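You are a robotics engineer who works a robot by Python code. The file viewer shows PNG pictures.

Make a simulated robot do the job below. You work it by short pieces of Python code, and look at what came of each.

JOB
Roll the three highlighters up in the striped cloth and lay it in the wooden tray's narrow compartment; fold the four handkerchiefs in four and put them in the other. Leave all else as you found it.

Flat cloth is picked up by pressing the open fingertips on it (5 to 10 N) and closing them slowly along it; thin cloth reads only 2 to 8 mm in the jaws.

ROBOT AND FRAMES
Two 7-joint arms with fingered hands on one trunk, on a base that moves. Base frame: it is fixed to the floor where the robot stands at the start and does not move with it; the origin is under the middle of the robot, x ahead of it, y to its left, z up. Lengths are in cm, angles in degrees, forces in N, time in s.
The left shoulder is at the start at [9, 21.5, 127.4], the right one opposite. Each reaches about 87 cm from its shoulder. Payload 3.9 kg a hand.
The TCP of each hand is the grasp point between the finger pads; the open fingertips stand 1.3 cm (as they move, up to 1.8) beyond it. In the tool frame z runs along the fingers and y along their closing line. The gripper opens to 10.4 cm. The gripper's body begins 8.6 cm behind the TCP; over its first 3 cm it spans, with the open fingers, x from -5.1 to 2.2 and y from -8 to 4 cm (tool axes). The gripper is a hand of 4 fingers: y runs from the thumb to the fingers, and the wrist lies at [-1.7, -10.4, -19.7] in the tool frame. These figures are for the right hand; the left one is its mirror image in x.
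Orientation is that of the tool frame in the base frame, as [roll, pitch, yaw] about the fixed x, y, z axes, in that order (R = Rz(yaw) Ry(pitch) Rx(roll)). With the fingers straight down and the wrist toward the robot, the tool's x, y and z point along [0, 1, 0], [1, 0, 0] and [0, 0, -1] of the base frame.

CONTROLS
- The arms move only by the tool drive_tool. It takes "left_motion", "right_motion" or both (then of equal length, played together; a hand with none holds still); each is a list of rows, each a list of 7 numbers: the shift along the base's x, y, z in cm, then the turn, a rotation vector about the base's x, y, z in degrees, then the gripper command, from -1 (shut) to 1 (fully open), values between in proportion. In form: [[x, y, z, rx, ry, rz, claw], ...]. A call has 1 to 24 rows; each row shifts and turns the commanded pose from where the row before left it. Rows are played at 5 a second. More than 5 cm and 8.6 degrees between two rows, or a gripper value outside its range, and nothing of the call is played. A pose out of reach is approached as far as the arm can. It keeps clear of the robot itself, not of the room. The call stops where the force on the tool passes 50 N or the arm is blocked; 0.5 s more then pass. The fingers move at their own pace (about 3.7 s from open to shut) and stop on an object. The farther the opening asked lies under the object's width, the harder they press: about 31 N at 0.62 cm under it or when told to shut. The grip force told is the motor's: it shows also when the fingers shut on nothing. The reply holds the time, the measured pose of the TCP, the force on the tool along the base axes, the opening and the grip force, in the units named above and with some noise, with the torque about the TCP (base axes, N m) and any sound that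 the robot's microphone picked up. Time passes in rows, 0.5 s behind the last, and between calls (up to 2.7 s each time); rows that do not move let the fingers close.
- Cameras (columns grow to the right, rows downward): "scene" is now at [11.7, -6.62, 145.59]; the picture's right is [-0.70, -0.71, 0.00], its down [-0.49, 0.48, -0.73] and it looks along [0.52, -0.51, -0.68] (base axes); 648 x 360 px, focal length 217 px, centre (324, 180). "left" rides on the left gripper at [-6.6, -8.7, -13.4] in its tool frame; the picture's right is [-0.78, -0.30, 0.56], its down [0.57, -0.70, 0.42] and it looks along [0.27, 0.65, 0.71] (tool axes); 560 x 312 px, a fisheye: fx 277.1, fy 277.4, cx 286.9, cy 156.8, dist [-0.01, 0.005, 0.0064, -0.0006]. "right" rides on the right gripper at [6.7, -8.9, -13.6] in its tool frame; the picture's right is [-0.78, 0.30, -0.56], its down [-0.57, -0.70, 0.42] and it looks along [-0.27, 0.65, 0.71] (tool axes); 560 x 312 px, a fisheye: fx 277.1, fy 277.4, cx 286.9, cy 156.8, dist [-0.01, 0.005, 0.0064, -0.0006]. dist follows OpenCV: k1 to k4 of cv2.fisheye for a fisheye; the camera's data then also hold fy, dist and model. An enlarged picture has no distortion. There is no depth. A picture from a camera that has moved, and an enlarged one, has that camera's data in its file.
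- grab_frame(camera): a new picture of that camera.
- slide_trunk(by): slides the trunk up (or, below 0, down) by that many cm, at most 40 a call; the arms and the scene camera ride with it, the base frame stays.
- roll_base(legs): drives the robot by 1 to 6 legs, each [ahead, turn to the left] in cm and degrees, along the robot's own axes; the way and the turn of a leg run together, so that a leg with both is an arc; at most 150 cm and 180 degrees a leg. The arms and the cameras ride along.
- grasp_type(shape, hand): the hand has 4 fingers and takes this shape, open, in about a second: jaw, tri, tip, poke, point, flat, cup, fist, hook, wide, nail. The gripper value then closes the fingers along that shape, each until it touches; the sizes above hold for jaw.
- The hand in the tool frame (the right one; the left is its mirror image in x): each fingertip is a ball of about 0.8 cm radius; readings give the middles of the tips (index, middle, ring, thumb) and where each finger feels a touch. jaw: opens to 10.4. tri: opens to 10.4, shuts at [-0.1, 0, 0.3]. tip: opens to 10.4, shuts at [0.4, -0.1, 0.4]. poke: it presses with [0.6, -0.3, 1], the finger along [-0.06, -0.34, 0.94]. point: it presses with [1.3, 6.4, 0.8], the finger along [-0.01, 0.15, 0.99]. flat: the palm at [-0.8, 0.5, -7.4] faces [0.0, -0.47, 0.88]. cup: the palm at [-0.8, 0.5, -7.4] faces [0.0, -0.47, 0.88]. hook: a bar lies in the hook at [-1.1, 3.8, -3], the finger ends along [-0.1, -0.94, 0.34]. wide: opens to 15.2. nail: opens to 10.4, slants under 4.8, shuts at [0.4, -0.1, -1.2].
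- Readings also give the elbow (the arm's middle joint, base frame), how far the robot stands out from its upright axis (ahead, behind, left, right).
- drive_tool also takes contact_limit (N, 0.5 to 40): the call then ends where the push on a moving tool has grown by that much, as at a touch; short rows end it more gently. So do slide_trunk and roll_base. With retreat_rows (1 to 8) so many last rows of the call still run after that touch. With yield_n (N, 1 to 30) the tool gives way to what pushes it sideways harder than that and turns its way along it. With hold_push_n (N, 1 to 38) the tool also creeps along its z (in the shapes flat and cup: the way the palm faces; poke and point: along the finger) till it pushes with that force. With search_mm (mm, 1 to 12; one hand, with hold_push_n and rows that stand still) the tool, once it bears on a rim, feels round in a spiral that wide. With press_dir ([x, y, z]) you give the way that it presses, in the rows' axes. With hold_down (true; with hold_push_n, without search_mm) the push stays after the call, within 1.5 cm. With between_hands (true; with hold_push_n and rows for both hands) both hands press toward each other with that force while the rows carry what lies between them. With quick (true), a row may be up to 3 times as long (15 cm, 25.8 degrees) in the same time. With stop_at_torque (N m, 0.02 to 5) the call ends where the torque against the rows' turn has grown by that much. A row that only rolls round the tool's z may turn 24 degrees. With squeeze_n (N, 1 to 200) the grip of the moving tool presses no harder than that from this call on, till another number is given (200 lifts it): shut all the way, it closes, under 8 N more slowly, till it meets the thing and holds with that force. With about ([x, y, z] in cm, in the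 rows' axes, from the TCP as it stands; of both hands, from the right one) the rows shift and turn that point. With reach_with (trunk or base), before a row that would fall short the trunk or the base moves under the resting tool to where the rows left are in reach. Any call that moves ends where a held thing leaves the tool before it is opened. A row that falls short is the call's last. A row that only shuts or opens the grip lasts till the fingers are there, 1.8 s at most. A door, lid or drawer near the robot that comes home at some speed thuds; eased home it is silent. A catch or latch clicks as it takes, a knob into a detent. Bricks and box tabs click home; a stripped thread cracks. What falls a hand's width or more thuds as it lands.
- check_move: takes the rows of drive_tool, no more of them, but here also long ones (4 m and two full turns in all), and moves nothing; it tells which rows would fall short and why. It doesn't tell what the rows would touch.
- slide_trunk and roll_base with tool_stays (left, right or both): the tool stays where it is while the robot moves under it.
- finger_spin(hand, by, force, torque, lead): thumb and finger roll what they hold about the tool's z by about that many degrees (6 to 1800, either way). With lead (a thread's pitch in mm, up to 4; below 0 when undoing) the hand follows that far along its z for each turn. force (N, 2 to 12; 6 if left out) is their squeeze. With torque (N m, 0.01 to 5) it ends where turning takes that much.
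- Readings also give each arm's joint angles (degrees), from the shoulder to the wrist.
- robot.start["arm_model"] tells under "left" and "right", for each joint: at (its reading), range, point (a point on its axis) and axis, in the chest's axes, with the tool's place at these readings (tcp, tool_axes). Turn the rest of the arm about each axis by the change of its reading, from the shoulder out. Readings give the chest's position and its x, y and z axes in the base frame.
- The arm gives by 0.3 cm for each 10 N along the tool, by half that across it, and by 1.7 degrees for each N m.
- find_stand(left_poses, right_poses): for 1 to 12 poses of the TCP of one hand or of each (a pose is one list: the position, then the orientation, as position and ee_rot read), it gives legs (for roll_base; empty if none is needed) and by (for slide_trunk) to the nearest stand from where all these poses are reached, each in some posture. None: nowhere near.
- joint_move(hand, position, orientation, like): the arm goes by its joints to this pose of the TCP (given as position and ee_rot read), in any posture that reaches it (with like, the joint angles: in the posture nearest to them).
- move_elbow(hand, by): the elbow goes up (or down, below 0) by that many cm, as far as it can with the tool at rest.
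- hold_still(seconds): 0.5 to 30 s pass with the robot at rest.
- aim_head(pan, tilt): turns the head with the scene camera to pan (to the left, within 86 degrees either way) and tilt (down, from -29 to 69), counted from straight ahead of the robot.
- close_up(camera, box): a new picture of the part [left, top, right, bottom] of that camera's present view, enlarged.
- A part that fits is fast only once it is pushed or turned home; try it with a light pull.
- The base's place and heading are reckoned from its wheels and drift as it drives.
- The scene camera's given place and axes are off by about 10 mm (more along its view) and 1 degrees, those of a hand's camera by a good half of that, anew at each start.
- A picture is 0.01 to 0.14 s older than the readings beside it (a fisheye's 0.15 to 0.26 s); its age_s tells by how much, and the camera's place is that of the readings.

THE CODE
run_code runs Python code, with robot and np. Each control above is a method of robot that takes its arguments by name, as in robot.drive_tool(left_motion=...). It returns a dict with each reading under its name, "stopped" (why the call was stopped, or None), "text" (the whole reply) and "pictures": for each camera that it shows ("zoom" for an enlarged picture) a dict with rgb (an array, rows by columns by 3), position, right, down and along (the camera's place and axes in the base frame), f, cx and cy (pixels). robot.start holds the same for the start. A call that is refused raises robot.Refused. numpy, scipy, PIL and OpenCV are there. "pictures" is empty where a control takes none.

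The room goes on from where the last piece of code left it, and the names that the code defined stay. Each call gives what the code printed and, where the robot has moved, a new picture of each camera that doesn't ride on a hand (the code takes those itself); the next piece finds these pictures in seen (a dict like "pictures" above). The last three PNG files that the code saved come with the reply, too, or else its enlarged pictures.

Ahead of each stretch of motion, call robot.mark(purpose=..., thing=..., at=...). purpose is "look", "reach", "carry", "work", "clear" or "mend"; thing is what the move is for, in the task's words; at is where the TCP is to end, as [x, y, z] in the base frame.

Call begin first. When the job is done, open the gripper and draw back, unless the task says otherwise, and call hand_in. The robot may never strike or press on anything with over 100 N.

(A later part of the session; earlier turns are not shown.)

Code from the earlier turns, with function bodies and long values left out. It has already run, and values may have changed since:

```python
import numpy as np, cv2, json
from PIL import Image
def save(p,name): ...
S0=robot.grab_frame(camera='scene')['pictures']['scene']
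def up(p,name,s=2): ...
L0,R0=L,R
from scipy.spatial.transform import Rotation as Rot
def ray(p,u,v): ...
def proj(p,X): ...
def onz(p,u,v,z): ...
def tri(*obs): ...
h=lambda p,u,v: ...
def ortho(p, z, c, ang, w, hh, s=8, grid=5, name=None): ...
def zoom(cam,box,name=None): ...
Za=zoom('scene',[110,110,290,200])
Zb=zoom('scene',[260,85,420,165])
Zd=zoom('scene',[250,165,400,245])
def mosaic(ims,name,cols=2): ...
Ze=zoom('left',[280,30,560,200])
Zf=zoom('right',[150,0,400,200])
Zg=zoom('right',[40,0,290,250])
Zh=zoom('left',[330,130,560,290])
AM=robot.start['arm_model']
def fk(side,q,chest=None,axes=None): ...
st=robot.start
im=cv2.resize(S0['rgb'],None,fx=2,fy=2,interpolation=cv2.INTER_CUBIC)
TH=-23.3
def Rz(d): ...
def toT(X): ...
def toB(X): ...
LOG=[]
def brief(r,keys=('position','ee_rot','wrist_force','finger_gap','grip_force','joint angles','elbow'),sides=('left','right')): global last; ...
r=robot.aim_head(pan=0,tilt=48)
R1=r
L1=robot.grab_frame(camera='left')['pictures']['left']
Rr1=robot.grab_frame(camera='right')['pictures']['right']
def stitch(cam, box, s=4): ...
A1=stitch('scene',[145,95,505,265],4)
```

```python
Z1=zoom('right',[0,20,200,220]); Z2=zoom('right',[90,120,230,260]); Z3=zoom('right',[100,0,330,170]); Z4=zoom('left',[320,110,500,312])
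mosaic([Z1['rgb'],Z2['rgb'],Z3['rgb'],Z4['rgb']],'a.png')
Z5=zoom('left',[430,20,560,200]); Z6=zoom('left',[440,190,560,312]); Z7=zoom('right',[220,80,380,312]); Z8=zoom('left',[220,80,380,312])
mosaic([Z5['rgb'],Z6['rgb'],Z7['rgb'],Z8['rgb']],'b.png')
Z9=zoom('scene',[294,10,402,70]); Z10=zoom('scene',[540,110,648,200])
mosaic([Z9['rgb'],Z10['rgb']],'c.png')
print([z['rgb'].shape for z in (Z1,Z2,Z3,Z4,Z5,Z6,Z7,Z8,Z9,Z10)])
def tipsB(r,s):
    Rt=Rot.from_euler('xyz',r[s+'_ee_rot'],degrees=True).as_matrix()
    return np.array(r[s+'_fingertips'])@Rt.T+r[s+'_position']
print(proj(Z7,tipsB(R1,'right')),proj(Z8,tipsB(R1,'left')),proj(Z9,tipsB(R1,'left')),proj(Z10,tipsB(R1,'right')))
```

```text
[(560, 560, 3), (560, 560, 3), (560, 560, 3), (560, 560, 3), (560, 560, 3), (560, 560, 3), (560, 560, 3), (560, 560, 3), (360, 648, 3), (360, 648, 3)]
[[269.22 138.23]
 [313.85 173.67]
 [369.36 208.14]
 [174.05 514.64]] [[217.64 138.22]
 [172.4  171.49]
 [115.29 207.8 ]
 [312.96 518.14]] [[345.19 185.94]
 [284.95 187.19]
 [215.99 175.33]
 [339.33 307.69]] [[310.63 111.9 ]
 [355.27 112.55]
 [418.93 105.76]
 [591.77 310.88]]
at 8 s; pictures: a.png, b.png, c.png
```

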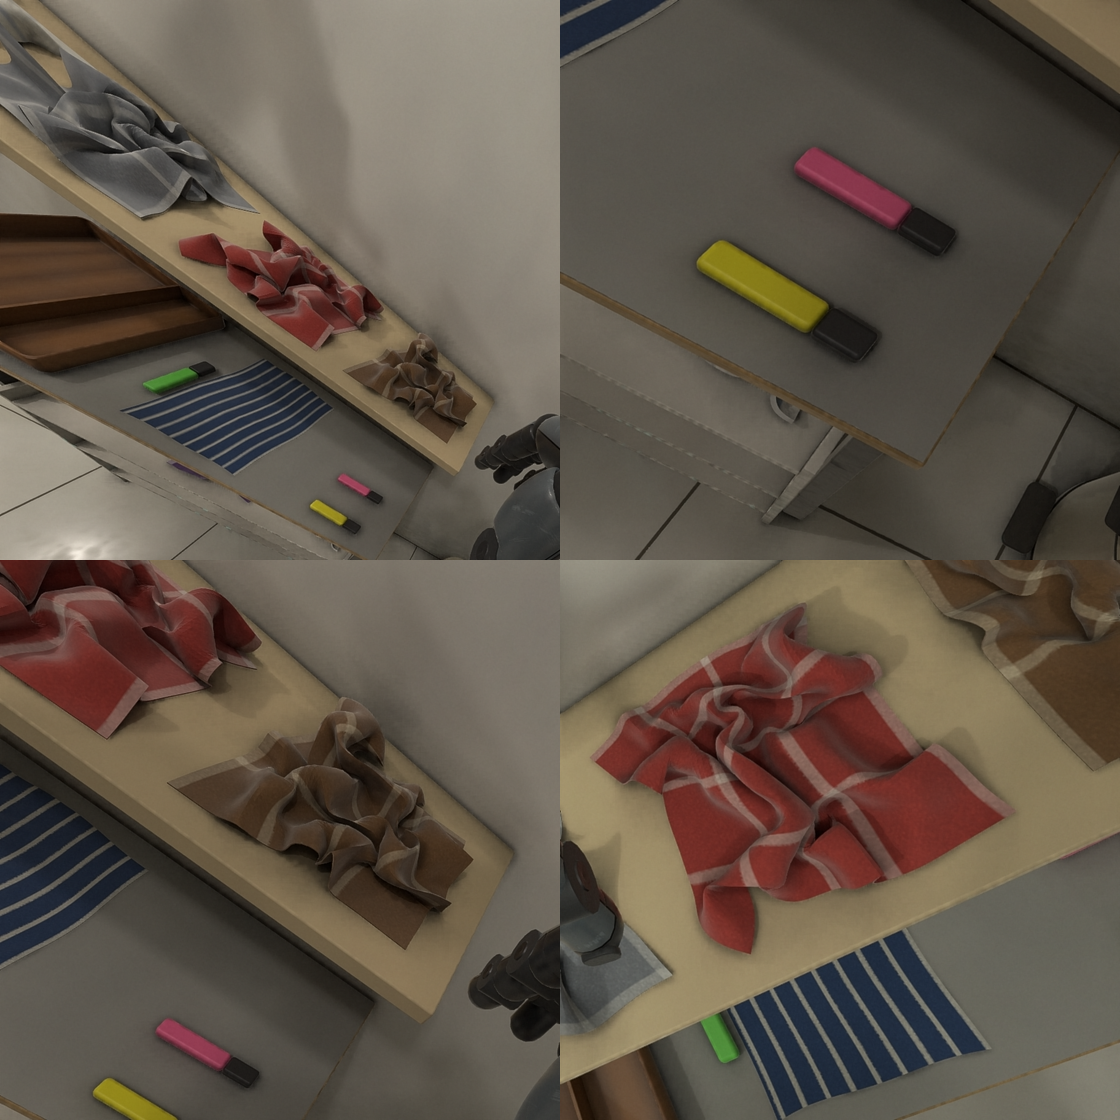

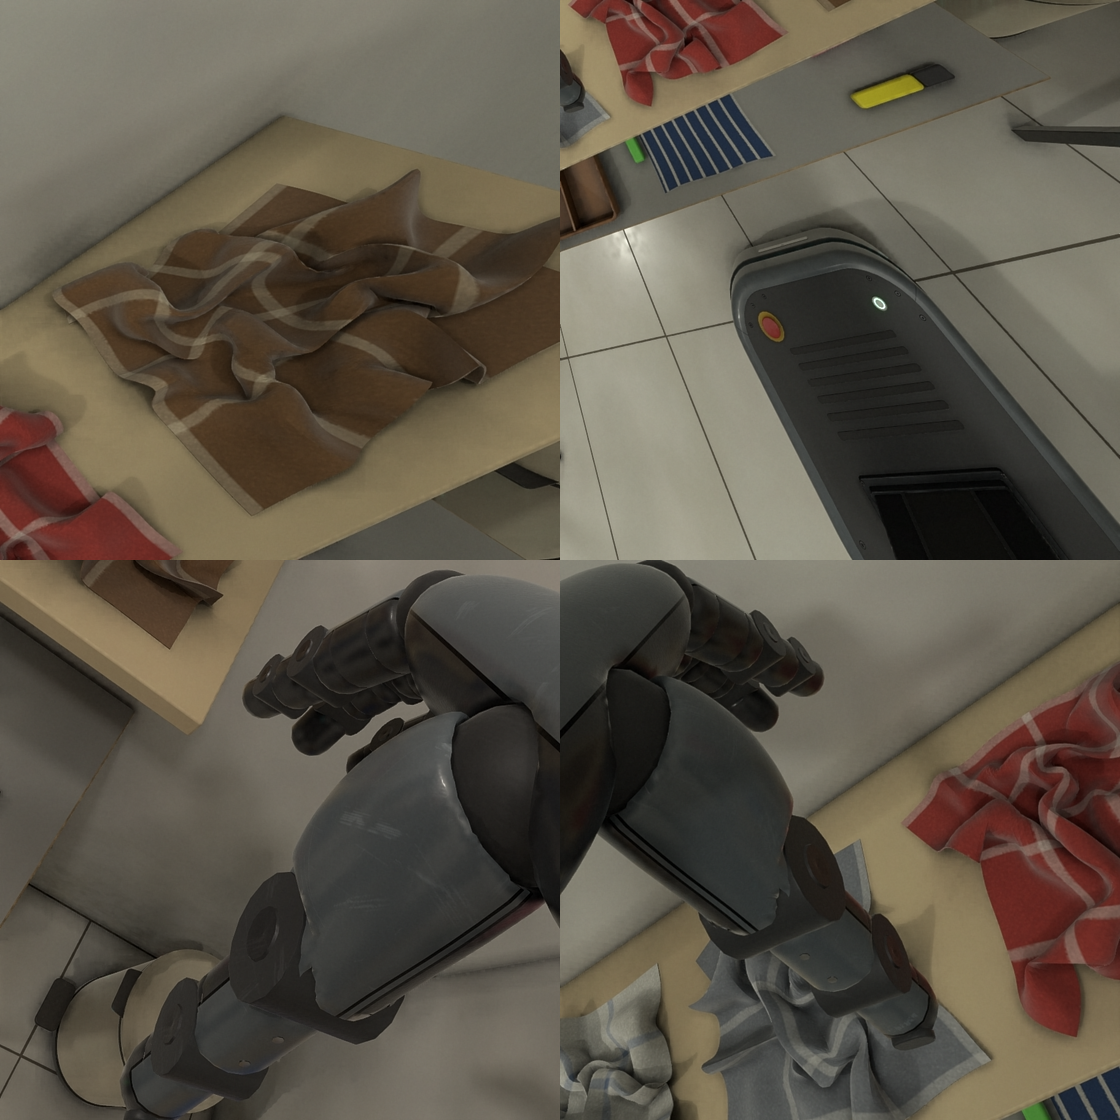

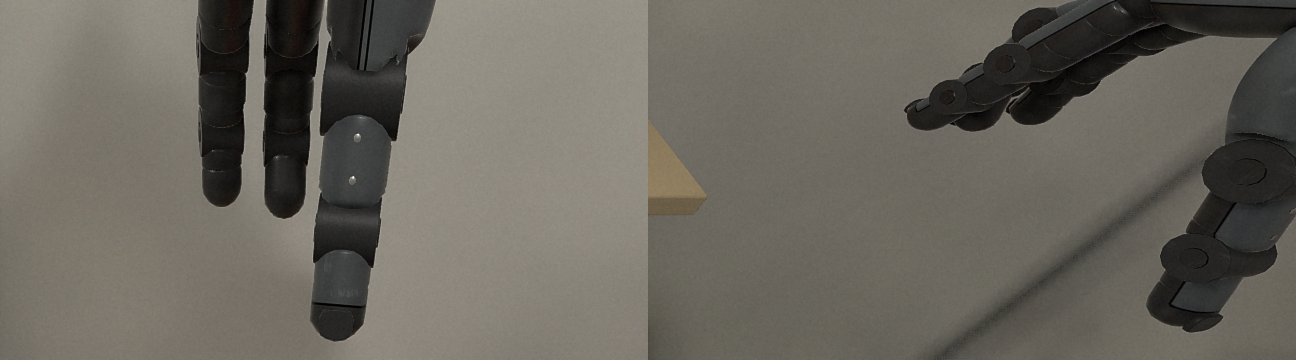

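```python
from scipy.optimize import least_squares
OBS=[] # (pic, cam, stand, name, u, v)
def add(p,cam,stand,**kw):
    for k,(u,v) in kw.items(): OBS.append((p,cam,stand,k,u,v))
add(A1,'scene',1,cFL=(634,590),cFR=(863,597),cBL=(659,352),cBR=(843,355),tFR=(1255,625),tFL=(191,617),tBR=(1133,331),sFR=(1424,257),sFL=(26,253),sBR=(1272,62),sBL=(175,62),rFR=(1018,230),gFR=(708,228),gFL=(422,206),bFL=(1074,229),bFR=(1337,221),gBR=(685,89),wBR=(415,85),rBL=(729,95),wFR=(363,224),wFL=(91,221))
add(Z1,'right',1,cFL=(121,411),cFR=(233,474),cBL=(264,360),cBR=(333,406),gFR=(142,220),gBR=(260,212),rFR=(319,349),bFL=(344,368),bFR=(448,442))
add(Z2,'right',1,tFR=(366,463))
add(Z3,'right',1,rFR=(108,179),bFL=(167,223),bFR=(406,389),sFR=(434,451),sBR=(515,290),tBR=(374,440),cBR=(147,308))
add(Z4,'left',1,rFR=(455,255),gFR=(114,416),cFR=(430,489),rBL=(31,201))
add(Z5,'left',1,bFL=(253,515),sBR=(284,116))
add(Z6,'left',1,tFR=(489,77),cFR=(215,156),cFL=(105,192))
add(Z8,'left',1,gFR=(432,500),gBR=(300,279),wBR=(98,405),rBL=(344,263))
add(Za,'scene',0,wFR=(322,214),gFL=(370,188),gFR=(611,151),wBR=(320,108),gBR=(554,69),rBL=(591,66),wFL=(48,269))
add(Zb,'scene',0,gFR=(80,269),rFR=(325,219),bFL=(365,208),bFR=(538,165),sFR=(597,176),tBR=(425,318),rBL=(57,172))
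add(Zd,'scene',0,cFL=(134,321),cFR=(347,256),cBL=(82,109),cBR=(258,67))
add(Ze,'left',0,gFR=(468,311),gFL=(190,353),gBR=(338,199),wFR=(160,379),wBR=(133,274),rBL=(386,185),cFL=(344,500))
add(Zf,'right',0,gFR=(193,262),gFL=(58,50),gBR=(304,208),cBL=(171,350),cBR=(248,460))
add(Zg,'right',0,cFL=(297,376),cFR=(377,488),cBL=(449,315),cBR=(508,394),gFL=(368,91),gFR=(468,249))
add(Zh,'left',0,gFR=(449,92),gFL=(143,140),cFL=(312,301),wFR=(109,167))
tl,tr=tipsB(R1,'left'),tipsB(R1,'right')
TIPOBS=[(Z9,'scene',tl[2],221,187,.35),(Z9,'scene',tl[1],285,198,.35),(Z9,'scene',tl[3],338,315,.35),(Z10,'scene',tr[0],276,114,.35),(Z10,'scene',tr[2],380,105,.35),(Z10,'scene',tr[3],525,303,.35),
 (Z7,'right',tr[0],263,139,.1),(Z7,'right',tr[1],315,173,.1),(Z8,'left',tl[0],243,116,.1),(Z8,'left',tl[1],196,151,.1)]
def corr(p,c):
    M=np.array([p['right'],p['down'],p['along']],float).T
    U,_,Vt=np.linalg.svd(M); M=U@Vt
    M2=M@Rot.from_rotvec(np.radians(c[3:6])).as_matrix()
    q=dict(p); q['position']=np.array(p['position'])+M@c[:3]; q['right'],q['down'],q['along']=M2.T
    return q
CAMS=['scene','left','right']
def solve():
    names=sorted({o[3] for o in OBS})
    X0=[]
    for n in names:
        ob=[(o[0],o[4],o[5]) for o in OBS if o[3]==n]
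        X0.append(onz(*ob[0],75 if n[0] in 'ct' else 106.5))
    views=sorted({(o[1],o[2]) for o in OBS if o[1]!='scene'})
    x0=np.concatenate([np.zeros(18+3),[75,106.5],np.zeros(3*len(views)),np.ravel(X0)])
    def unpack(x): return {c:x[6*i:6*i+6] for i,c in enumerate(CAMS)},x[18:21],x[21:23],dict(zip(views,x[23:23+3*len(views)].reshape(-1,3))),dict(zip(names,x[23+3*len(views):].reshape(-1,3)))
    def res(x,show=False):
        C,b,zz,V,X=unpack(x); out=[]
        for p,cam,stand,n,u,v in OBS:
            q=corr(p,C[cam]); P=X[n]
            if stand==0: P=Rz(b[2])@P+[b[0],b[1],0]
            if cam!='scene': P=P+V[(cam,stand)]
            o,d=ray(q,u,v); w=P-o; e=np.cross(d,w/np.linalg.norm(w))
            out+=list(e/0.0025)
            if show and np.linalg.norm(e)>0.005: print(cam,stand,n,np.linalg.norm(e)*np.linalg.norm(w))
        for p,cam,P,u,v,sg in TIPOBS:
            o,d=ray(corr(p,C[cam]),u,v); e=np.cross(d,P-o); out+=list(e/sg)
            if show: print('tip',cam,e)
        for c in CAMS:
            k=1 if c=='scene' else .55
            out+=list(C[c][:3]/(0.8*k))+list(C[c][3:]/(0.8*k))
        out+=list(b/[2,2,2])
        for v in V.values(): out+=list(v/.25)
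        for n in names:
            if n[0]=='t': out.append((X[n][2]-zz[0])/.05)
            if n[0]=='c': out.append((X[n][2]-zz[0]-.15)/.15)
            if n[0]=='s': out.append((X[n][2]-zz[1])/.05)
            if n in('bFR','gFL','wFL'): out.append((X[n][2]-zz[1]-.2)/.3)
        return np.array(out)
    s=least_squares(res,x0,loss='soft_l1'); res(s.x,True)
    return unpack(s.x),s
(CAL,bb,zz,VV,XX),sol=solve()
print(CAL,bb,zz,VV)
d=XX['sFL']-XX['sFR']; print('shelf dir',np.degrees(np.arctan2(-d[0],d[1]))); d=XX['tFL']-XX['tFR']; print('table dir',np.degrees(np.arctan2(-d[0],d[1])))
TH=float(np.degrees(np.arctan2(-d[0],d[1])))
for n,X in XX.items(): print(n,toT(X))
print('base',toT([7.86,-14.23,0]))
```

```text
right 1 cBR 0.4181748697827981
right 1 rFR 0.35996467070940547
right 1 bFL 0.23584572232482484
tip scene [ 0.04  0.1  -0.01]
tip scene [ 0.02  0.12 -0.12]
tip scene [ 0.08  0.16 -0.01]
tip scene [-0.18  0.   -0.11]
tip scene [-0.09  0.08 -0.22]
tip scene [-0.25  0.12 -0.27]
tip right [-0.11 -0.1  -0.02]
tip right [0.08 0.   0.06]
tip left [ 0.08 -0.02  0.09]
tip left [-0.07  0.03 -0.08]
{'scene': array([ 0.28,  0.33, -1.67, -0.16, -0.46, -0.25]), 'left': array([-0.95,  0.47, -1.74, -1.02,  0.36,  0.18]), 'right': array([ 0.12, -0.08,  0.28, -0.29, -0.1 ,  0.58])} [-0.15 -0.07 -0.75] [ 74.05 107.09] {('left', 0): array([ 0.11,  0.04, -0.01]), ('left', 1): array([-0.05, -0.14, -0.38]), ('right', 0): array([0.19, 0.17, 0.14]), ('right', 1): array([0.22, 0.03, 0.15])}
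shelf dir -21.869421158454365
table dir -22.005532976382923
bFL [ 70.18 -33.59 107.26]
bFR [ 71.05 -51.6  107.22]
cBL [87.8  -3.31 74.14]
cBR [ 87.34 -22.85  74.24]
cFL [60.03 -2.42 74.14]
cFR [ 59.48 -22.26  74.26]
gBR [ 87.01  -6.92 107.07]
gFL [ 72.5   10.87 107.22]
gFR [ 70.24  -9.02 107.17]
rBL [ 86.08 -10.48 107.16]
rFR [ 70.09 -29.77 107.14]
sBL [ 91.11  36.1  107.09]
sBR [ 91.63 -55.75 107.09]
sFL [ 67.48  35.89 107.09]
sFR [ 67.7  -55.61 107.09]
tBR [ 91.15 -55.66  74.05]
tFL [57.23 35.79 74.05]
tFR [ 57.23 -55.72  74.04]
wBR [ 87.46  14.95 107.16]
wFL [ 70.51  32.98 107.29]
wFR [ 70.4   14.57 107.06]
base [ 12.62 -10.25   0.  ]
at 8 s; pictures: none, as the robot has not moved
```

```python
def C(p,cam=None):
    cam=cam or p.get('cam'); q=corr(p,CAL[cam]); R_=Rz(TH)
    for k in ('position','right','down','along'): q[k]=q[k]@R_
    return q   # corrected picture, in the table frame T
def grab(cam): return C(robot.grab_frame(camera=cam)['pictures'][cam],cam)
def zoomT(cam,box): return C(zoom(cam,box),cam)
def stitchT(cam,box,s=4): return C(stitch(cam,box,s),cam)
def topmap(p,z,u0,u1,v0,v1,s=20,grid=5,gain=1.0,pts=()):
    W,H=int((v1-v0)*s),int((u1-u0)*s)
    xx,yy=np.meshgrid(np.arange(W)+.5,np.arange(H)+.5)
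    X=np.stack([u1-yy/s,v1-xx/s,np.full(xx.shape,z)],-1)
    q=(proj(p,X)-.5).astype(np.float32)
    q[((X-p['position'])@p['along'])<=0]=-10
    im=cv2.remap(p['rgb'],q[...,0],q[...,1],cv2.INTER_CUBIC)
    im=np.clip(im.astype(float)*gain,0,255).astype(np.uint8)
    if grid:
        ov=im.copy()
        for u in np.arange(np.ceil(u0/grid)*grid,u1,grid):
            y=int((u1-u)*s); cv2.line(ov,(0,y),(W,y),(255,255,0),1)
        for v in np.arange(np.ceil(v0/grid)*grid,v1,grid):
            x=int((v1-v)*s); cv2.line(ov,(x,0),(x,H),(255,255,0),1)
        im=cv2.addWeighted(ov,.25,im,.75,0)
        for u in np.arange(np.ceil(u0/grid)*grid,u1,grid): cv2.putText(im,'%g'%u,(2,int((u1-u)*s)-2),0,.45,(255,255,0),1)
        for v in np.arange(np.ceil(v0/grid)*grid,v1,grid): cv2.putText(im,'%g'%v,(int((v1-v)*s)+2,12),0,.45,(255,255,0),1)
    for P in pts: cv2.circle(im,(int((v1-P[1])*s),int((u1-P[0])*s)),3,(0,255,255),-1)
    return im
def put(im,name): Image.fromarray(im).save(name)
A1T=C(A1,'scene'); ZT=74.05; ZS=107.1
put(topmap(A1T,ZT+1.6,54,93,-57,38,s=15,gain=1.4),'a.png')
put(topmap(A1T,ZS+.2,65,95,-57,38,s=15,gain=1.3),'b.png')
Z1T=C(Z1,'right');Z2T=C(Z2,'right');ZgT=C(Zg,'right')
for nm,px in [('rim FL',(197,572)),('rim FR',(526,574)),('rim BR',(564,321)),('rim BL',(304,321)),('div F',(406,573)),('div B',(472,325))]:
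    print(nm,[onz(A1T,*px,z)[:2] for z in (77,78,79)])
print('base front edge',onz(A1T,360,592,ZT), 'floor back',onz(A1T,400,343,ZT+.5))
print('shelf underside', onz(A1T,720,272,105.1),onz(A1T,720,255,107.1))
P1=stitchT('scene',[380,200,450,250],6); P2=stitchT('scene',[190,170,320,250],6)
mosaic([np.clip(P1['rgb']*1.5,0,255).astype(np.uint8),np.clip(P2['rgb']*1.5,0,255).astype(np.uint8)],'c.png')
```

```text
rim FL [array([59.96, 35.05]), array([59.45, 34.39]), array([58.95, 33.74])]
rim FR [array([60.  ,  6.73]), array([59.49,  6.49]), array([58.99,  6.25])]
rim BR [array([89.64,  7.22]), array([88.71,  6.97]), array([87.77,  6.71])]
rim BL [array([89.45, 35.46]), array([88.52, 34.79]), array([87.59, 34.13])]
div F [array([60.01, 17.05]), array([59.5 , 16.65]), array([59.  , 16.26])]
div B [array([88.98, 17.08]), array([88.06, 16.69]), array([87.14, 16.3 ])]
base front edge [59.65 21.82 74.05] floor back [88.5  25.44 74.55]
shelf underside [ 68.04  -9.82 105.1 ] [ 67.55  -9.83 107.1 ]
at 8 s; pictures: a.png, b.png, c.png
```

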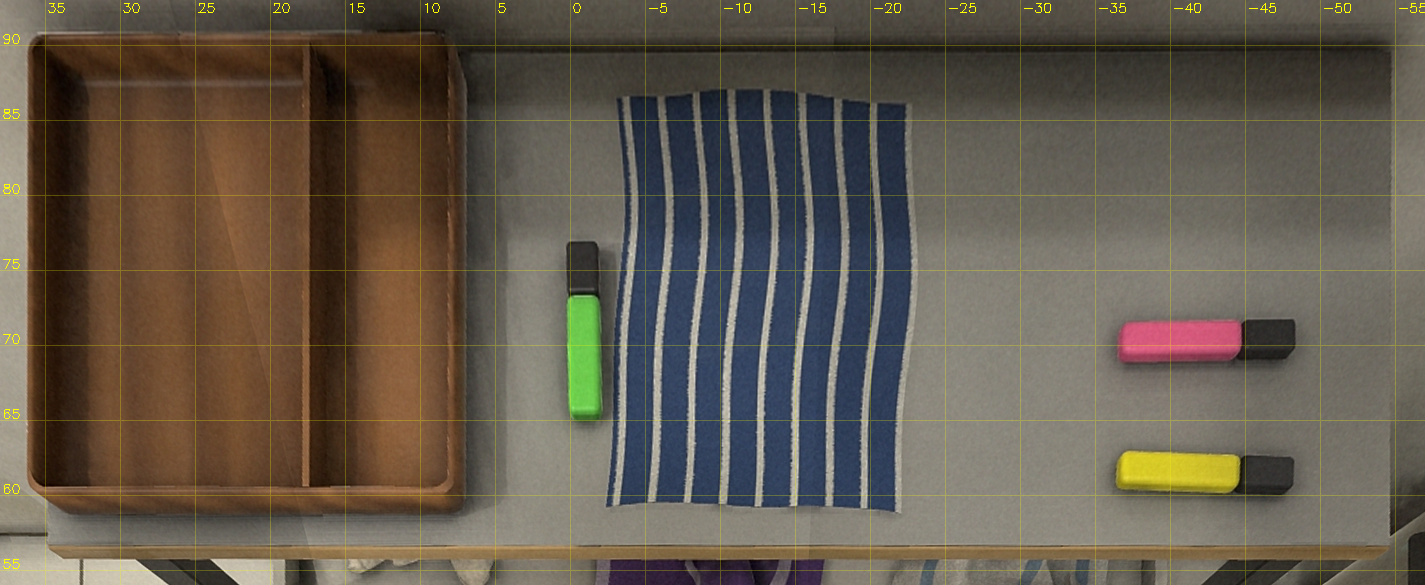

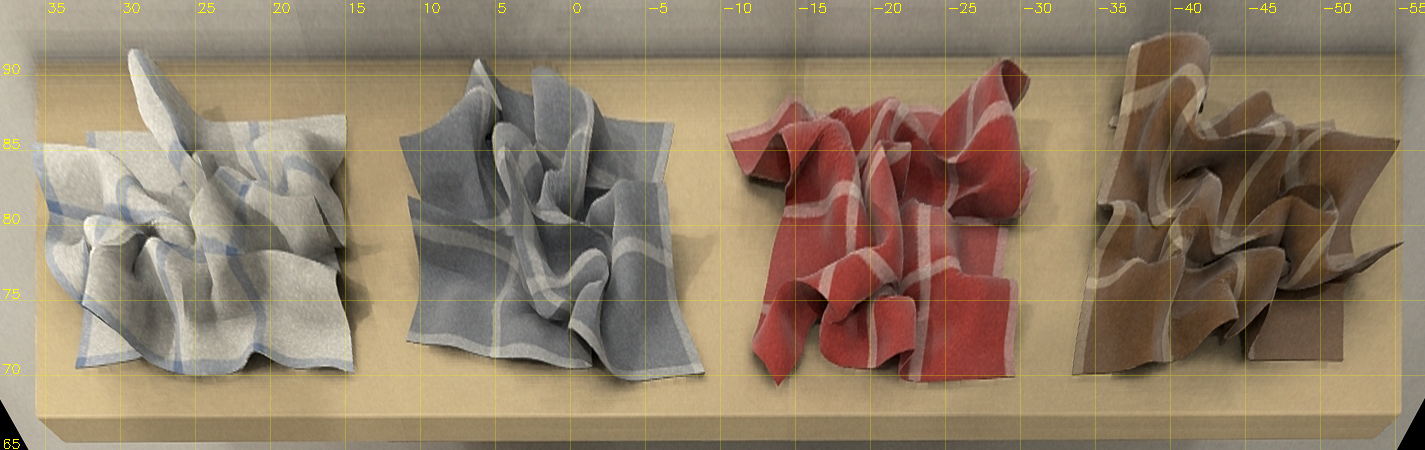

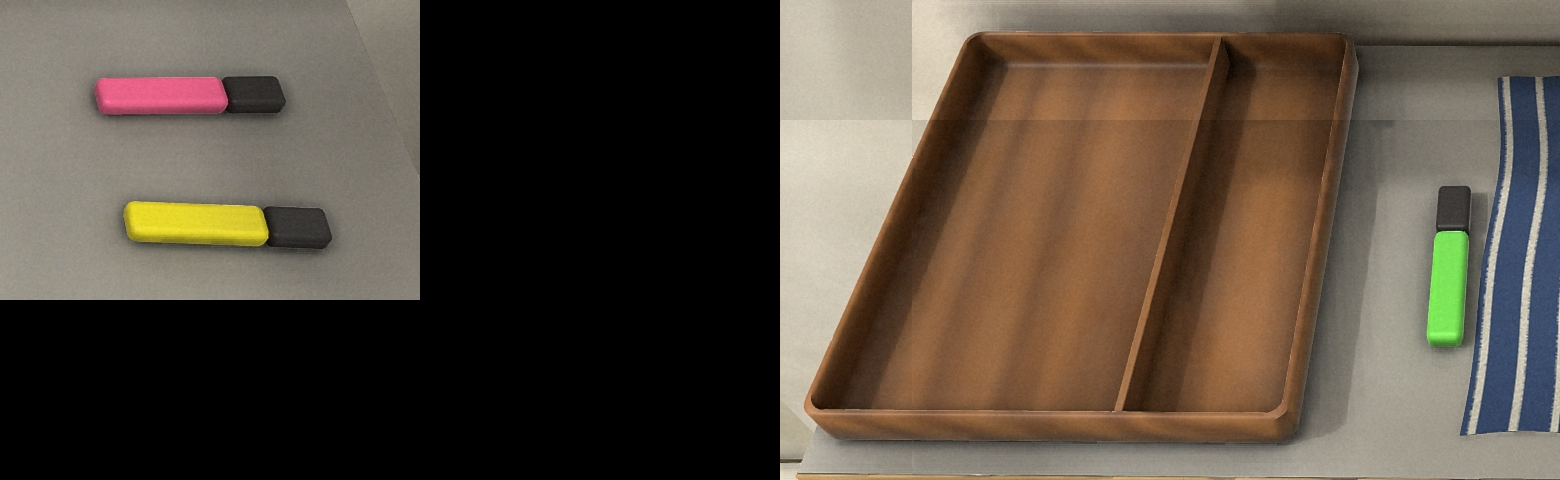

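```python
from scipy.interpolate import PchipInterpolator
R0m=np.array([[0,1,0],[1,0,0],[0,0,-1.]]).T
def ori(yaw=0,tilt=0,side=0):
    # tilt>0: fingers point ahead (thumb lower); side>0: fingers point to the hand's left (+tool x), about the closing line
    return Rz(yaw)@Rot.from_euler('y',-tilt,degrees=True).as_matrix()@Rot.from_euler('x',side,degrees=True).as_matrix()@R0m
def poseT(s,r=None):
    r=r or last
    return toT(r[s+'_position']), Rz(-TH)@Rot.from_euler('xyz',r[s+'_ee_rot'],degrees=True).as_matrix()
def tipsT(s,r=None):
    r=r or last; p,R_=poseT(s,r); return np.array(r[s+'_fingertips'])@R_.T+p
def eul(R_): return [float(a) for a in Rot.from_matrix(Rz(TH)@R_).as_euler('xyz',degrees=True)]
def claw(g,full=10.4): return float(np.clip(2*g/full-1,-1,1))
def chestT(r=None):
    r=r or last; return toT(r['chest position']), np.array([toT(a) for a in r['chest axes']])
def ik(s,p,R_,q0,chest=None,wq=0.002):
    c,ax=chestT(); c=c if chest is None else chest
    rg=np.array(AM[s]['range'],float); q0=np.clip(q0,rg[:,0]+1.5,rg[:,1]-1.5)
    def f(q):
        t,Rt,_,_=fk(s,q,c,ax)
        return np.concatenate([t-p,Rot.from_matrix(Rt@R_.T).as_rotvec()*30,(q-q0)*wq])
    so=least_squares(f,q0,bounds=(rg[:,0]+1,rg[:,1]-1))
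    return so.x,np.linalg.norm(so.fun[:6])
def shelf_d(P):
    lo=np.array([67.6,-55.7,105.4]);hi=np.array([91.3,36,107.1])
    return np.linalg.norm(np.maximum(np.maximum(lo-P,P-hi),0),axis=-1)
def arm_clear(s,q,chest=None):
    c,ax=chestT(); c=c if chest is None else chest
    t,Rt,pts,axs=fk(s,q,c,ax)
    seg=pts[3]+np.linspace(0,1,12)[:,None]*(pts[5]-pts[3])
    return float(min(shelf_d(seg).min()-4.5,shelf_d(pts[5]).min()-5)),pts[3],pts[5]
GR={'left':1.0,'right':1.0}
def make_rows(s,wps,n,start=None,g0=None):
    # wps: list of (row index, pos, R, claw) ; smooth path through them
    p0,Ra=start or poseT(s); g0=GR[s] if g0 is None else g0
    ts=[0]+[w[0] for w in wps]; P=[p0]+[np.array(w[1],float) for w in wps]; Rs=[Ra]+[w[2] for w in wps]; G=[g0]+[w[3] for w in wps]
    if ts[-1]<n: ts.append(n);P.append(P[-1]);Rs.append(Rs[-1]);G.append(G[-1])
    tt=np.arange(n+1)
    pp=PchipInterpolator(ts,np.array(P))(tt); gg=np.interp(tt,ts,G)
    rv=np.array([Rot.from_matrix(R_@Ra.T).as_rotvec() for R_ in Rs]); rr=[Rot.from_rotvec(v).as_matrix()@Ra for v in PchipInterpolator(ts,rv)(tt)]
    rows=[]
    for i in range(n):
        d=toB(pp[i+1]-pp[i]); w=toB(np.degrees(Rot.from_matrix(rr[i+1]@rr[i].T).as_rotvec()))
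        rows.append([float(x) for x in (*d,*w,gg[i+1])])
    return rows,pp,rr
CMD={}
def plan(left=None,right=None,n=None):
    n=n or max(w[-1][0] for w in (left,right) if w)
    out={};paths={}
    for s,w in (('left',left),('right',right)):
        if w:
            rows,pp,rr=make_rows(s,w,n,start=CMD.get(s)); out[s+'_motion']=rows; paths[s]=(pp,rr)
            a=np.array(rows); md=np.linalg.norm(a[:,:3],axis=1).max(); mr=np.linalg.norm(a[:,3:6],axis=1).max()
            assert md<=4.99 and mr<=8.59,(s,md,mr)
    return out,paths
def check(left=None,right=None,n=None,v=True):
    out,paths=plan(left,right,n)
    print(robot.check_move(**out)['text'])
    for s,(pp,rr) in paths.items():
        q=np.array(last[s+'_joint angles']);mn=99;me=0
        for p,R_ in zip(pp,rr):
            q,e=ik(s,p,R_,q); cl,el,wr=arm_clear(s,q); mn=min(mn,cl); me=max(me,e)
        print(s,'min shelf clearance %.1f ikerr %.2f'%(mn,me),'q',q.round(0),'elbow',el,'wrist',wr)
def go(left=None,right=None,n=None,quiet=False,**kw):
    global last
    out,paths=plan(left,right,n)
    r=robot.drive_tool(**out,**kw); last=r
    for s,(pp,rr) in paths.items():
        GR[s]=out[s+'_motion'][-1][6]
        err=poseT(s)[0]-pp[-1]
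        if r['stopped'] or kw.get('hold_push_n') or np.linalg.norm(err)>1: CMD.pop(s,None)
        else: CMD[s]=(pp[-1],rr[-1])
        if not quiet: print(s,'err',err,'rot err',np.degrees(Rot.from_matrix(poseT(s)[1]@rr[-1].T).as_rotvec()))
    if not quiet: brief(r,sides=list(paths))
    LOG.append({k:v for k,v in r.items() if k!='pictures'})
    return r
def mark(purpose,thing,at): robot.mark(purpose=purpose,thing=thing,at=[float(x) for x in toB(at)])
print(poseT('left'),poseT('right'),chestT())
# pen measurements
for nm,a,b in [('pink L',(1006,481),(244,158)),('pink R',(1128,480),(389,237)),('yel L',(1024,565),(149,253)),('yel R',(1159,569),(309,343))]:
    print(nm,tri((A1T,*a),(Z2T,*b)))
put(np.hstack([topmap(Z2T,ZT+1.2,58,75,-51,-33,s=35,grid=1,gain=1.4),topmap(P1,ZT+1.2,58,75,-51,-33,s=35,grid=1,gain=1.4)]),'a.png')
nice={'left':np.array([10,30,0,100,0,0,0.]),'right':np.array([10,30,0,100,0,0,0.])}
for cz in (124.8,112,104):
  ch=np.array([chestT()[0][0],chestT()[0][1],cz])
  for s,p,R_ in [('right',[62,-42,75.5],ori()),('right',[70.5,-42,75.5],ori()),('right',[69,-12,76],ori()),('left',[71.5,-1,75.5],ori(-90)),('left',[69,-12,77],ori(0)),('right',[80,-19,76],ori(30)),('left',[80,-6,76],ori(-30)),('left',[71,12,78],ori(-90,20))]:
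    q,e=ik(s,np.array(p),R_,np.array(last['right_joint angles'])*([1]*7 if s=='right' else [1,1,-1,1,-1,-1,-1]),ch)
    print(cz,s,p,'err %.2f'%e,q.round(0),*arm_clear(s,q,ch))
```

```text
(array([ 75.02, -14.59, 130.09]), array([[-0.  ,  1.  ,  0.01],
       [ 1.  ,  0.  ,  0.  ],
       [ 0.  ,  0.01, -1.  ]])) (array([ 53.28, -54.9 , 120.62]), array([[-0.01,  1.  ,  0.  ],
       [ 1.  ,  0.01, -0.01],
       [-0.01,  0.  , -1.  ]])) (array([ 12.94,  -9.81, 124.83]), array([[ 1.,  0., -0.],
       [-0.,  1.,  0.],
       [ 0., -0.,  1.]]))
pink L (array([ 70.72, -37.  ,  75.23]), [0.07, 0.07])
pink R (array([ 70.76, -48.22,  75.88]), [0.17, 0.17])
yel L (array([ 62.15, -36.84,  74.98]), [0.07, 0.07])
yel R (array([ 61.59, -48.12,  75.9 ]), [0.13, 0.13])
124.8 right [62, -42, 75.5] err 0.00 [-11.  26. -11. 104.  13. -51.  16.] 14.027585409065004 [ 16.83 -44.08  98.51] [ 51.56 -43.68  95.16]
124.8 right [70.5, -42, 75.5] err 0.00 [  5.  25. -12.  88.  16. -51.  15.] 7.715020229507989 [ 25.31 -43.43  98.56] [ 60.06 -43.68  95.16]
124.8 right [69, -12, 76] err 0.00 [ 15.   7. -42.  81. -14. -62.  52.] 8.28624590363588 [ 29.86 -33.02  97.38] [ 58.56 -13.68  95.66]
124.8 left [71.5, -1, 75.5] err 0.00 [ 44.  24. -47.  37. -84.  62.  86.] 3.0015114316693046 [ 42.74  19.57 107.1 ] [73.18  9.45 95.15]
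124.8 left [69, -12, 77] err 0.00 [  58.   26.  -79.   76. -153.   60. -100.] 7.579837935373945 [ 46.54  18.19 111.99] [ 58.56 -10.32  96.66]
124.8 right [80, -19, 76] err 0.00 [ 32.   9. -26.  61.  26. -48.  -6.] 4.331816100290494 [ 38.3  -33.75 101.78] [ 71.8  -25.68  95.66]
124.8 left [80, -6, 76] err 1.24 [  67.   26.  -98.   45.  -90.   18. -171.] 0.7410727420625562 [ 48.34  17.3  115.39] [70.57  0.11 95.84]
124.8 left [71, 12, 78] err 0.01 [ 44.  30. -44.  16. -57.  82.  55.] 4.402223553112627 [ 42.63  22.1  108.17] [72.67 28.54 92.9 ]
112 right [62, -42, 75.5] err 0.00 [-10.  41.  -9. 123.  23. -66.  27.] 14.027578064707662 [ 17.73 -50.77  89.85] [ 51.56 -43.68  95.16]
112 right [70.5, -42, 75.5] err 0.00 [  6.  38. -12. 107.  25. -67.  24.] 7.715164209445806 [ 26.01 -49.07  89.16] [ 60.06 -43.68  95.16]
112 right [69, -12, 76] err 0.00 [ 23.  14. -44. 101.  -3. -82.  52.] 8.286723142502247 [ 33.77 -36.24  86.51] [ 58.56 -13.68  95.66]
112 left [71.5, -1, 75.5] err 0.00 [ 45.  35. -41.  61. -89.  72. 104.] 5.248660510352067 [42.61 24.72 97.12] [73.19  9.45 95.15]
112 left [69, -12, 77] err 0.00 [  64.   35.  -70.   92. -144.   73. -105.] 7.579854533505694 [ 47.69  21.54 103.98] [ 58.56 -10.32  96.66]
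112 right [80, -19, 76] err 0.00 [ 34.  18. -27.  82.  30. -66.   4.] 4.740429944045374 [ 39.35 -37.82  90.49] [ 71.8  -25.68  95.66]
112 left [80, -6, 76] err 0.01 [  61.   37.  -65.   64. -112.   43. -171.] 3.5859997859891806 [ 46.89  22.95 103.31] [71.79  0.68 95.66]
112 left [71, 12, 78] err 0.00 [ 39.  49. -42.  53. -55.  79.  78.] 7.0038568012838045 [38.92 30.84 98.68] [72.68 28.54 92.89]
104 right [62, -42, 75.5] err 0.00 [ -7.  51.  -4. 131.  33. -75.  33.] 14.027796440159598 [ 19.64 -54.51  85.53] [ 51.56 -43.68  95.16]
104 right [70.5, -42, 75.5] err 0.00 [ 10.  45. -10. 114.  33. -76.  28.] 7.715388476986659 [ 27.81 -51.98  84.22] [ 60.06 -43.68  95.16]
104 right [69, -12, 76] err 11.20 [-65. 146.  52. 129.  43. -41. 108.] 9.988194597900963 [ 36.97 -49.82 117.85] [ 53.48 -24.2  100.38]
104 left [71.5, -1, 75.5] err 0.00 [ 49.  40. -40.  68. -87.  77. 112.] 5.248575321463051 [43.55 26.29 92.01] [73.19  9.45 95.15]
104 left [69, -12, 77] err 0.00 [  69.   38.  -65.   97. -137.   80. -109.] 7.579962010041898 [48.3  22.42 99.21] [ 58.56 -10.32  96.66]
104 right [80, -19, 76] err 0.00 [ 39.  22. -26.  89.  34. -75.   8.] 4.740607008947933 [ 41.38 -39.35  84.83] [ 71.8  -25.68  95.66]
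104 left [80, -6, 76] err 0.00 [  63.   40.  -56.   71. -114.   54. -170.] 4.745119864681328 [46.91 24.22 97.01] [71.8   0.68 95.65]
104 left [71, 12, 78] err 0.00 [ 42.  56. -41.  62. -52.  80.  86.] 7.507851383472911 [38.66 33.09 93.9 ] [72.68 28.54 92.89]
at 8 s; pictures: a.png
```

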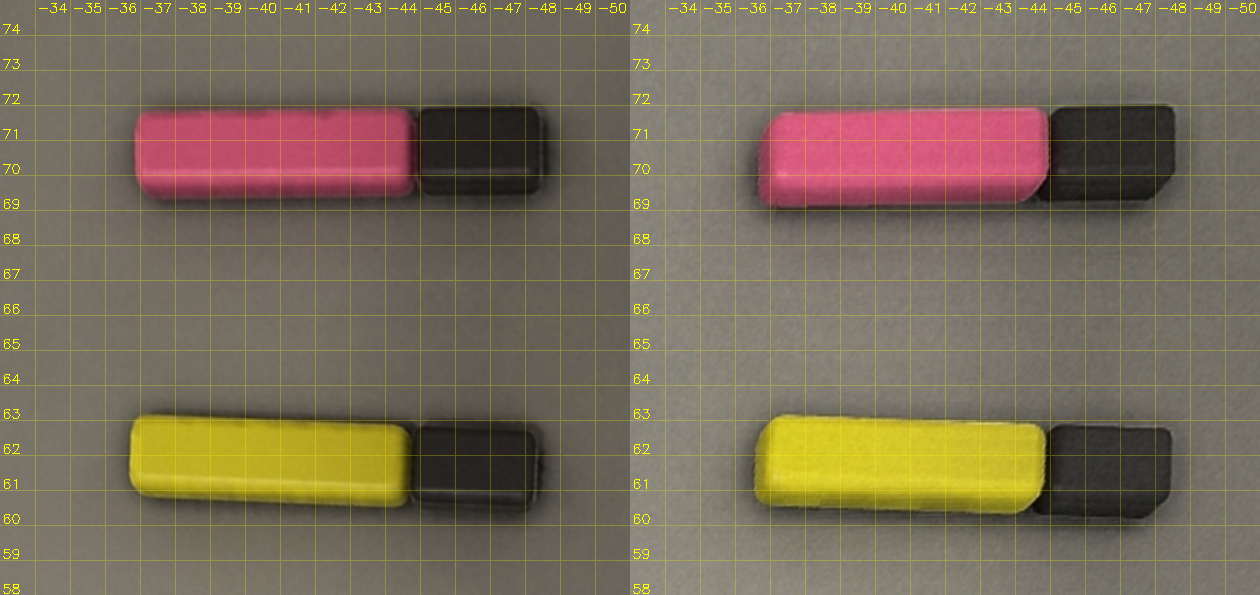

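```python
import itertools
qr=np.array([15,20,-30,85,14,-55,30.])
tr_,Rr_,pr_,_=fk('right',qr)
best=[]
for sg in itertools.product([1,-1],repeat=7):
    t,R_,p_,_=fk('left',qr*sg)
    best.append((np.linalg.norm(t-tr_*[1,-1,1])+np.linalg.norm(p_-pr_*[1,-1,1])+10*np.linalg.norm(R_[:,1]-Rr_[:,1]*[1,-1,1]),sg))
print(sorted(best)[:3])
MIR=np.array(sorted(best)[0][1])
for cz in (124.8,112):
  ch=np.array([chestT()[0][0],chestT()[0][1],cz])
  for s,p,R_ in [('left',[50,3,101],ori(-50)),('left',[52,3,88],ori(-70)),('left',[71.5,-1,75.5],ori(-90)),('left',[71.5,-1,75.5],ori(-90,0,30)),('left',[69,-12,77],ori(0)),('left',[80,-6,76],ori(-30)),('left',[71,12,78],ori(-90,20)),('left',[56,-6,75],ori(-30,45))]:
    q,e=ik(s,np.array(p),R_,np.array([5,35,-12,100,25,-60,10.])*MIR,ch)
    print(cz,s,p,'err %.2f'%e,q.round(0),*arm_clear(s,q,ch))
```

```text
[(np.float64(0.11789040888333834), (1, 1, 1, 1, 1, 1, 1)), (np.float64(11.962610549275874), (1, 1, 1, 1, 1, 1, -1)), (np.float64(16.159860266173943), (1, 1, 1, 1, -1, 1, 1))]
124.8 left [50, 3, 101] err 2.35 [  -6.  -22.  -16.  143.    1. -114.  -42.] 19.883056819861935 [20.1   0.98 98.15] [ 45.89  10.89 119.26]
124.8 left [52, 3, 88] err 0.00 [ -4.  45. -25. 134.  55. -70. -25.] 12.603444570494354 [ 20.58  32.24 103.48] [ 50.01  13.39 107.65]
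124.8 left [71.5, -1, 75.5] err 0.00 [ 34.  14. -23.  61.  61. -75. -74.] 4.326592777819467 [ 39.52  16.21 103.04] [73.18  9.44 95.16]
124.8 left [71.5, -1, 75.5] err 0.00 [ 20.  30. -40.  88.  55. -41. -71.] 7.8418980900263495 [ 32.3   24.51 101.2 ] [63.13  9.44 93.36]
124.8 left [69, -12, 77] err 0.00 [ 16.  -1. -41.  76. -19. -63.  52.] 7.586877970169876 [30.16  9.43 97.66] [ 58.55 -10.32  96.65]
124.8 left [80, -6, 76] err 0.00 [ 36.   6. -32.  56.  23. -45.   2.] 4.141170708170744 [ 39.45  11.99 102.66] [71.79  0.68 95.65]
124.8 left [71, 12, 78] err 0.01 [  36.   21.    2.   44.   75.  -91. -100.] 5.340247717448483 [ 40.63  20.5  105.24] [72.68 28.53 92.9 ]
124.8 left [56, -6, 75] err 0.00 [-23.  15. -37.  97.  15.  13. -15.] 32.72166705851548 [ 9.98 17.96 97.92] [38.41  6.1  81.51]
112 left [50, 3, 101] err 5.09 [  30.   34.   -3.  143.   72. -114.   16.] 17.043316760059916 [37.15 26.91 93.  ] [ 50.77  12.05 121.93]
112 left [52, 3, 88] err 0.02 [   3.    9.   -8.  143.   46. -114.  -29.] 12.58150246351093 [24.59 16.84 83.64] [ 50.03  13.39 107.65]
112 left [71.5, -1, 75.5] err 0.00 [ 35.  21. -22.  83.  65. -87. -58.] 5.244990138093584 [39.72 19.85 91.36] [73.18  9.45 95.16]
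112 left [71.5, -1, 75.5] err 0.00 [ 21.  36. -34. 107.  53. -55. -59.] 7.843133157178576 [32.98 27.35 90.43] [63.13  9.44 93.36]
112 left [69, -12, 77] err 0.00 [ 22.   1. -40.  94. -12. -83.  47.] 7.587210494313659 [32.8  10.21 85.85] [ 58.55 -10.32  96.65]
112 left [80, -6, 76] err 0.00 [ 37.  12. -30.  78.  25. -65.   8.] 4.748629195246124 [40.26 15.01 90.69] [71.79  0.68 95.65]
112 left [71, 12, 78] err 0.00 [ 30.  26.   3.  74.  82. -99. -77.] 7.500853400679631 [37.78 23.57 91.38] [72.68 28.54 92.9 ]
112 left [56, -6, 75] err 0.00 [-31.  15. -36. 122.   6.  -6. -11.] 32.722007711086704 [ 5.87 17.35 86.74] [38.41  6.1  81.51]
at 8 s; pictures: none, as the robot has not moved
```

```python
HP=np.array([[0,7,1],[0,-7,1],[-4,7,1],[0,7.5,-5],[0,4,-9],[0,0,0],[6.7,-8.9,-13.6],[-1.7,-10.4,-19.7],[0,-7,-8]])
def simj(s,qa,qb,n=10):
    c,ax=chestT()
    for a in np.linspace(0,1,n+1):
        q=qa+(qb-qa)*a; t,Rt,pts,_=fk(s,q,c,ax); H=(HP*([-1,1,1] if s=='left' else 1))@Rt.T+t
        print('%.1f'%a,t.round(0),'zdir',Rt[:,2].round(1),'elbow',pts[3].round(0),'hand-shelf %.1f'%shelf_d(H).min(),'minz %.0f'%H[:,2].min(),'maxu %.0f'%H[:,0].max())
qa=np.array(last['left_joint angles'])
qb,e=ik('left',np.array([55,2,86.]),ori(-70,0,10),np.array([5,35,-12,100,25,-60,10.])); print(qb,e)
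simj('left',qa,qb)
qm,e=ik('left',np.array([50,-5,118.]),ori(-30,0,0),qa); print(qm,e)
simj('left',qm,qb)
```

```text
[ -1.2   46.19 -33.41 131.23  41.7  -60.49 -24.36] 0.0005565868023354898
0.0 [ 75. -15. 130.] zdir [ 0.  0. -1.] elbow [ 48.  15. 139.] hand-shelf 21.9 minz 129 maxu 82
0.1 [ 71. -22. 125.] zdir [-0.2 -0.4 -0.9] elbow [ 50.  17. 134.] hand-shelf 14.5 minz 122 maxu 79
0.2 [ 67. -27. 126.] zdir [-0.4 -0.7 -0.5] elbow [ 50.  20. 129.] hand-shelf 12.3 minz 119 maxu 76
0.3 [ 65. -28. 129.] zdir [-0.4 -0.9 -0. ] elbow [ 49.  22. 124.] hand-shelf 14.5 minz 122 maxu 73
0.4 [ 67. -26. 132.] zdir [-0.2 -0.9  0.5] elbow [ 47.  24. 119.] hand-shelf 17.5 minz 125 maxu 72
0.5 [ 72. -20. 132.] zdir [ 0.2 -0.7  0.7] elbow [ 45.  26. 114.] hand-shelf 15.8 minz 123 maxu 74
0.6 [ 77. -13. 127.] zdir [ 0.7 -0.4  0.6] elbow [ 41.  28. 111.] hand-shelf 12.0 minz 119 maxu 78
0.7 [ 79.  -6. 117.] zdir [ 1.  -0.1  0.2] elbow [ 37.  29. 108.] hand-shelf 2.8 minz 110 maxu 81
0.8 [ 76.  -2. 105.] zdir [ 1.   0.  -0.3] elbow [ 32.  31. 105.] hand-shelf 0.0 minz 103 maxu 79
0.9 [68.  1. 93.] zdir [ 0.7  0.1 -0.8] elbow [ 27.  32. 104.] hand-shelf 7.1 minz 92 maxu 73
1.0 [55.  2. 86.] zdir [ 0.2  0.1 -1. ] elbow [ 22.  32. 104.] hand-shelf 16.5 minz 85 maxu 61
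[  85.4    80.37  -52.43  135.08  -90.     72.8  -130.18] 0.0015645487335869445
0.0 [ 50.  -5. 118.] zdir [-0.  0. -1.] elbow [ 37.  35. 135.] hand-shelf 13.7 minz 117 maxu 58
0.1 [ 44. -12. 119.] zdir [-0.4 -0.4 -0.9] elbow [ 38.  35. 132.] hand-shelf 18.0 minz 115 maxu 52
0.2 [ 41. -16. 123.] zdir [-0.6 -0.6 -0.5] elbow [ 39.  35. 128.] hand-shelf 24.0 minz 117 maxu 50
0.3 [ 42. -19. 130.] zdir [-0.6 -0.8  0. ] elbow [ 39.  35. 125.] hand-shelf 25.6 minz 122 maxu 50
0.4 [ 47. -18. 135.] zdir [-0.3 -0.8  0.5] elbow [ 39.  35. 121.] hand-shelf 25.3 minz 127 maxu 53
0.5 [ 56. -15. 135.] zdir [ 0.2 -0.7  0.7] elbow [ 37.  35. 117.] hand-shelf 22.6 minz 126 maxu 59
0.6 [ 64. -11. 131.] zdir [ 0.6 -0.4  0.6] elbow [ 35.  35. 114.] hand-shelf 17.4 minz 123 maxu 65
0.7 [ 70.  -6. 121.] zdir [ 1.  -0.2  0.2] elbow [ 33.  35. 110.] hand-shelf 10.2 minz 114 maxu 72
0.8 [ 70.  -1. 108.] zdir [ 1.  -0.  -0.3] elbow [ 29.  34. 108.] hand-shelf 0.0 minz 106 maxu 72
0.9 [65.  1. 95.] zdir [ 0.7  0.1 -0.7] elbow [ 26.  33. 105.] hand-shelf 7.7 minz 94 maxu 70
1.0 [55.  2. 86.] zdir [ 0.2  0.1 -1. ] elbow [ 22.  32. 104.] hand-shelf 16.5 minz 85 maxu 61
at 8 s; pictures: none, as the robot has not moved
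```

```python
rng=np.random.default_rng(0); c,ax=chestT(); resu=[]
p0=poseT('left')[0]
for it in range(6000):
    qb=np.array([rng.uniform(0,100),rng.uniform(20,90),rng.uniform(-90,0),rng.uniform(70,135),rng.uniform(-70,60),rng.uniform(-70,-15),rng.uniform(-110,20)])
    t1,Rb,_,_=fk('left',qb,c,ax)
    if not(42<t1[0]<60 and -25<t1[1]<20 and 100<t1[2]<130): continue
    dev=0;cl=99;mu=0;L_=0;prev=p0;mz=999
    for a in np.linspace(0,1,15):
        t,Rt,pts,_=fk('left',qa+(qb-qa)*a,c,ax); H=(HP*[-1,1,1])@Rt.T+t
        d=(t1-p0); k=np.clip((t-p0)@d/(d@d),0,1); dev=max(dev,np.linalg.norm(t-p0-k*d)); cl=min(cl,shelf_d(H).min()); mu=max(mu,H[:,0].max()); L_+=np.linalg.norm(t-prev);prev=t; mz=min(mz,t[2])
    ang=np.degrees(Rot.from_matrix(Rb@ori(-70).T).magnitude())
    if dev<16 and cl>11 and mu<84 and mz>t1[2]-3: resu.append((ang+L_+np.linalg.norm(t1-[55,0,90]),ang,dev,cl,L_,t1,qb,Rb[:,2],Rb[:,1]))
resu.sort(key=lambda x:x[0]); print(len(resu))
for x in resu[:8]: print(np.round(x[:5],1),x[5].round(0),x[6].round(0),x[7].round(1),x[8].round(1))
```

```text
1
[206.2 131.5  10.5  11.1  31.6] [ 58. -20. 128.] [ 65.  62. -72. 130. -63. -24.  19.] [ 0.7 -0.4  0.5] [-0.3 -0.9 -0.3]
at 8 s; pictures: none, as the robot has not moved
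```

```python
from scipy.optimize import minimize
def evalq(qb):
    t1,Rb,pb,_=fk('left',qb,c,ax)
    dev=0;cl=99;mu=0;L_=0;prev=p0;mz=999;hd=99
    for a in np.linspace(0,1,15):
        t,Rt,pts,_=fk('left',qa+(qb-qa)*a,c,ax); H=(HP*[-1,1,1])@Rt.T+t
        d=(t1-p0); k=np.clip((t-p0)@d/(d@d),0,1); dev=max(dev,np.linalg.norm(t-p0-k*d)); cl=min(cl,shelf_d(H).min()); mu=max(mu,H[:,0].max()); L_+=np.linalg.norm(t-prev);prev=t; mz=min(mz,t[2])
        hd=min(hd,np.linalg.norm(H-[20,-10,145],axis=1).min())
    ang=np.degrees(Rot.from_matrix(Rb@ori(-70).T).magnitude())
    return ang,dev,cl,L_,mu,mz-min(t1[2],p0[2]),hd,t1,Rb,pb
def cost(qb):
    ang,dev,cl,L_,mu,sk,hd,t1,Rb,pb=evalq(qb)
    return .5*ang+L_+np.linalg.norm(t1-[52,0,95])+10*(max(0,dev-16)+max(0,13-cl)+max(0,mu-84)+max(0,-2-sk)+max(0,24-hd)+max(0,qb[5]+30)+max(0,qb[3]-136))
for q0 in ([65,62,-72,130,-63,-24,19],[30,50,-60,130,-20,-40,0],[0,50,-40,135,20,-50,0]):
    so=minimize(cost,np.array(q0,float),method='Powell',options=dict(maxfev=2500))
    e=evalq(so.x); print(so.fun,so.x.round(0),np.round(e[:7],1),e[7],e[8][:,2],e[8][:,1],e[9][3])
```

```text
111.82241114560281 [ 63.  97. -72. 136.  -6. -30.  27.] [73.2  6.6 13.  41.8 82.4  0.  42.7] [ 71.82   7.87 120.76] [ 0.93  0.24 -0.29] [ 0.27 -0.96  0.05] [ 29.05  39.75 131.53]
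192.42702398922393 [ 10.  48. -60. 130. -17. -31.  15.] [43.3 15.2  2.5 53.2 82.4  0.  44.7] [ 57.19 -11.5   95.1 ] [ 0.67 -0.17 -0.73] [ 0.2  -0.9   0.39] [ 26.29  31.98 104.15]
224.36081337973633 [  2.  50. -40. 135.  20. -50.  -0.] [23.9 16.5  0.9 78.7 82.4  0.  44.7] [58.27 -0.5  91.45] [ 0.34  0.02 -0.94] [ 0.51 -0.84  0.17] [ 22.88  33.43 104.86]
at 8 s; pictures: none, as the robot has not moved
```

```python
def cost(qb):
    ang,dev,cl,L_,mu,sk,hd,t1,Rb,pb=evalq(qb)
    return .5*ang+L_+np.linalg.norm(t1-[52,0,95])+10*(max(0,dev-12)+max(0,15.5-cl)+max(0,mu-84)+max(0,-2-sk)+max(0,24-hd)+max(0,qb[5]+30)+max(0,qb[3]-134))
so=minimize(cost,np.array([63,97,-72,134,-6,-30,27],float),method='Powell',options=dict(maxfev=2500))
qb=so.x; e=evalq(qb); print(qb.round(0),np.round(e[:7],1),e[7],e[8][:,2],e[8][:,1],e[9][3])
assert e[2]>14.5 and e[1]<13
mark('reach','green highlighter',[71.5,-1,78])
r=robot.joint_move(hand='left',position=[float(x) for x in toB(e[7])],orientation=eul(e[8]),like=[float(x) for x in qb])
brief(r); print(r['text'][-300:])
```

```text
[ 65.  97. -72. 134.  -6. -30.  27.] [76.1  6.9 15.5 42.2 82.4  0.  42.9] [ 73.09   8.44 123.3 ] [ 0.94  0.26 -0.24] [ 0.28 -0.96  0.07] [ 29.31  39.61 131.9 ]
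t 11.3 stopped: None | base [7.86, -14.23, -21.9] chest [8.33, -13.94, 124.84]
  left T [ 73.14   8.45 123.22] F [-0.43 -0.28  0.4 ] gap 10.36 grip 0.0 rot [165.4, -75.6, 8.5] elbowT [ 29.36  39.68 131.51] q [62.3, 96.4, -68.6, 134.1, -4.6, -30.5, 25.1]
  right T [ 53.28 -54.9  120.62] F [-0.04  0.09 -0.2 ] gap 10.36 grip 0.0 rot [179.9, 0.5, 68.3] elbowT [ 16.94 -59.81 116.5 ] q [-15.1, 68.2, 52.1, 131.2, 81.5, -96.5, 20.0]
.71, -61.8, 116.5]
trunk travel left (down, up): [-70.1, 23.9]
robot x, y, heading: [7.86, -14.23, -21.9]
stands out: [64.0, 24.0, 57.0, 57.0]
chest position: [8.33, -13.94, 124.84]
chest axes: [[0.9276, -0.3736, -0.0002], [0.3736, 0.9276, 0.0002], [0.0001, -0.0002, 1.0]]
head pan, tilt: [0.0, 48.0]
at 11 s; pictures: scene
```

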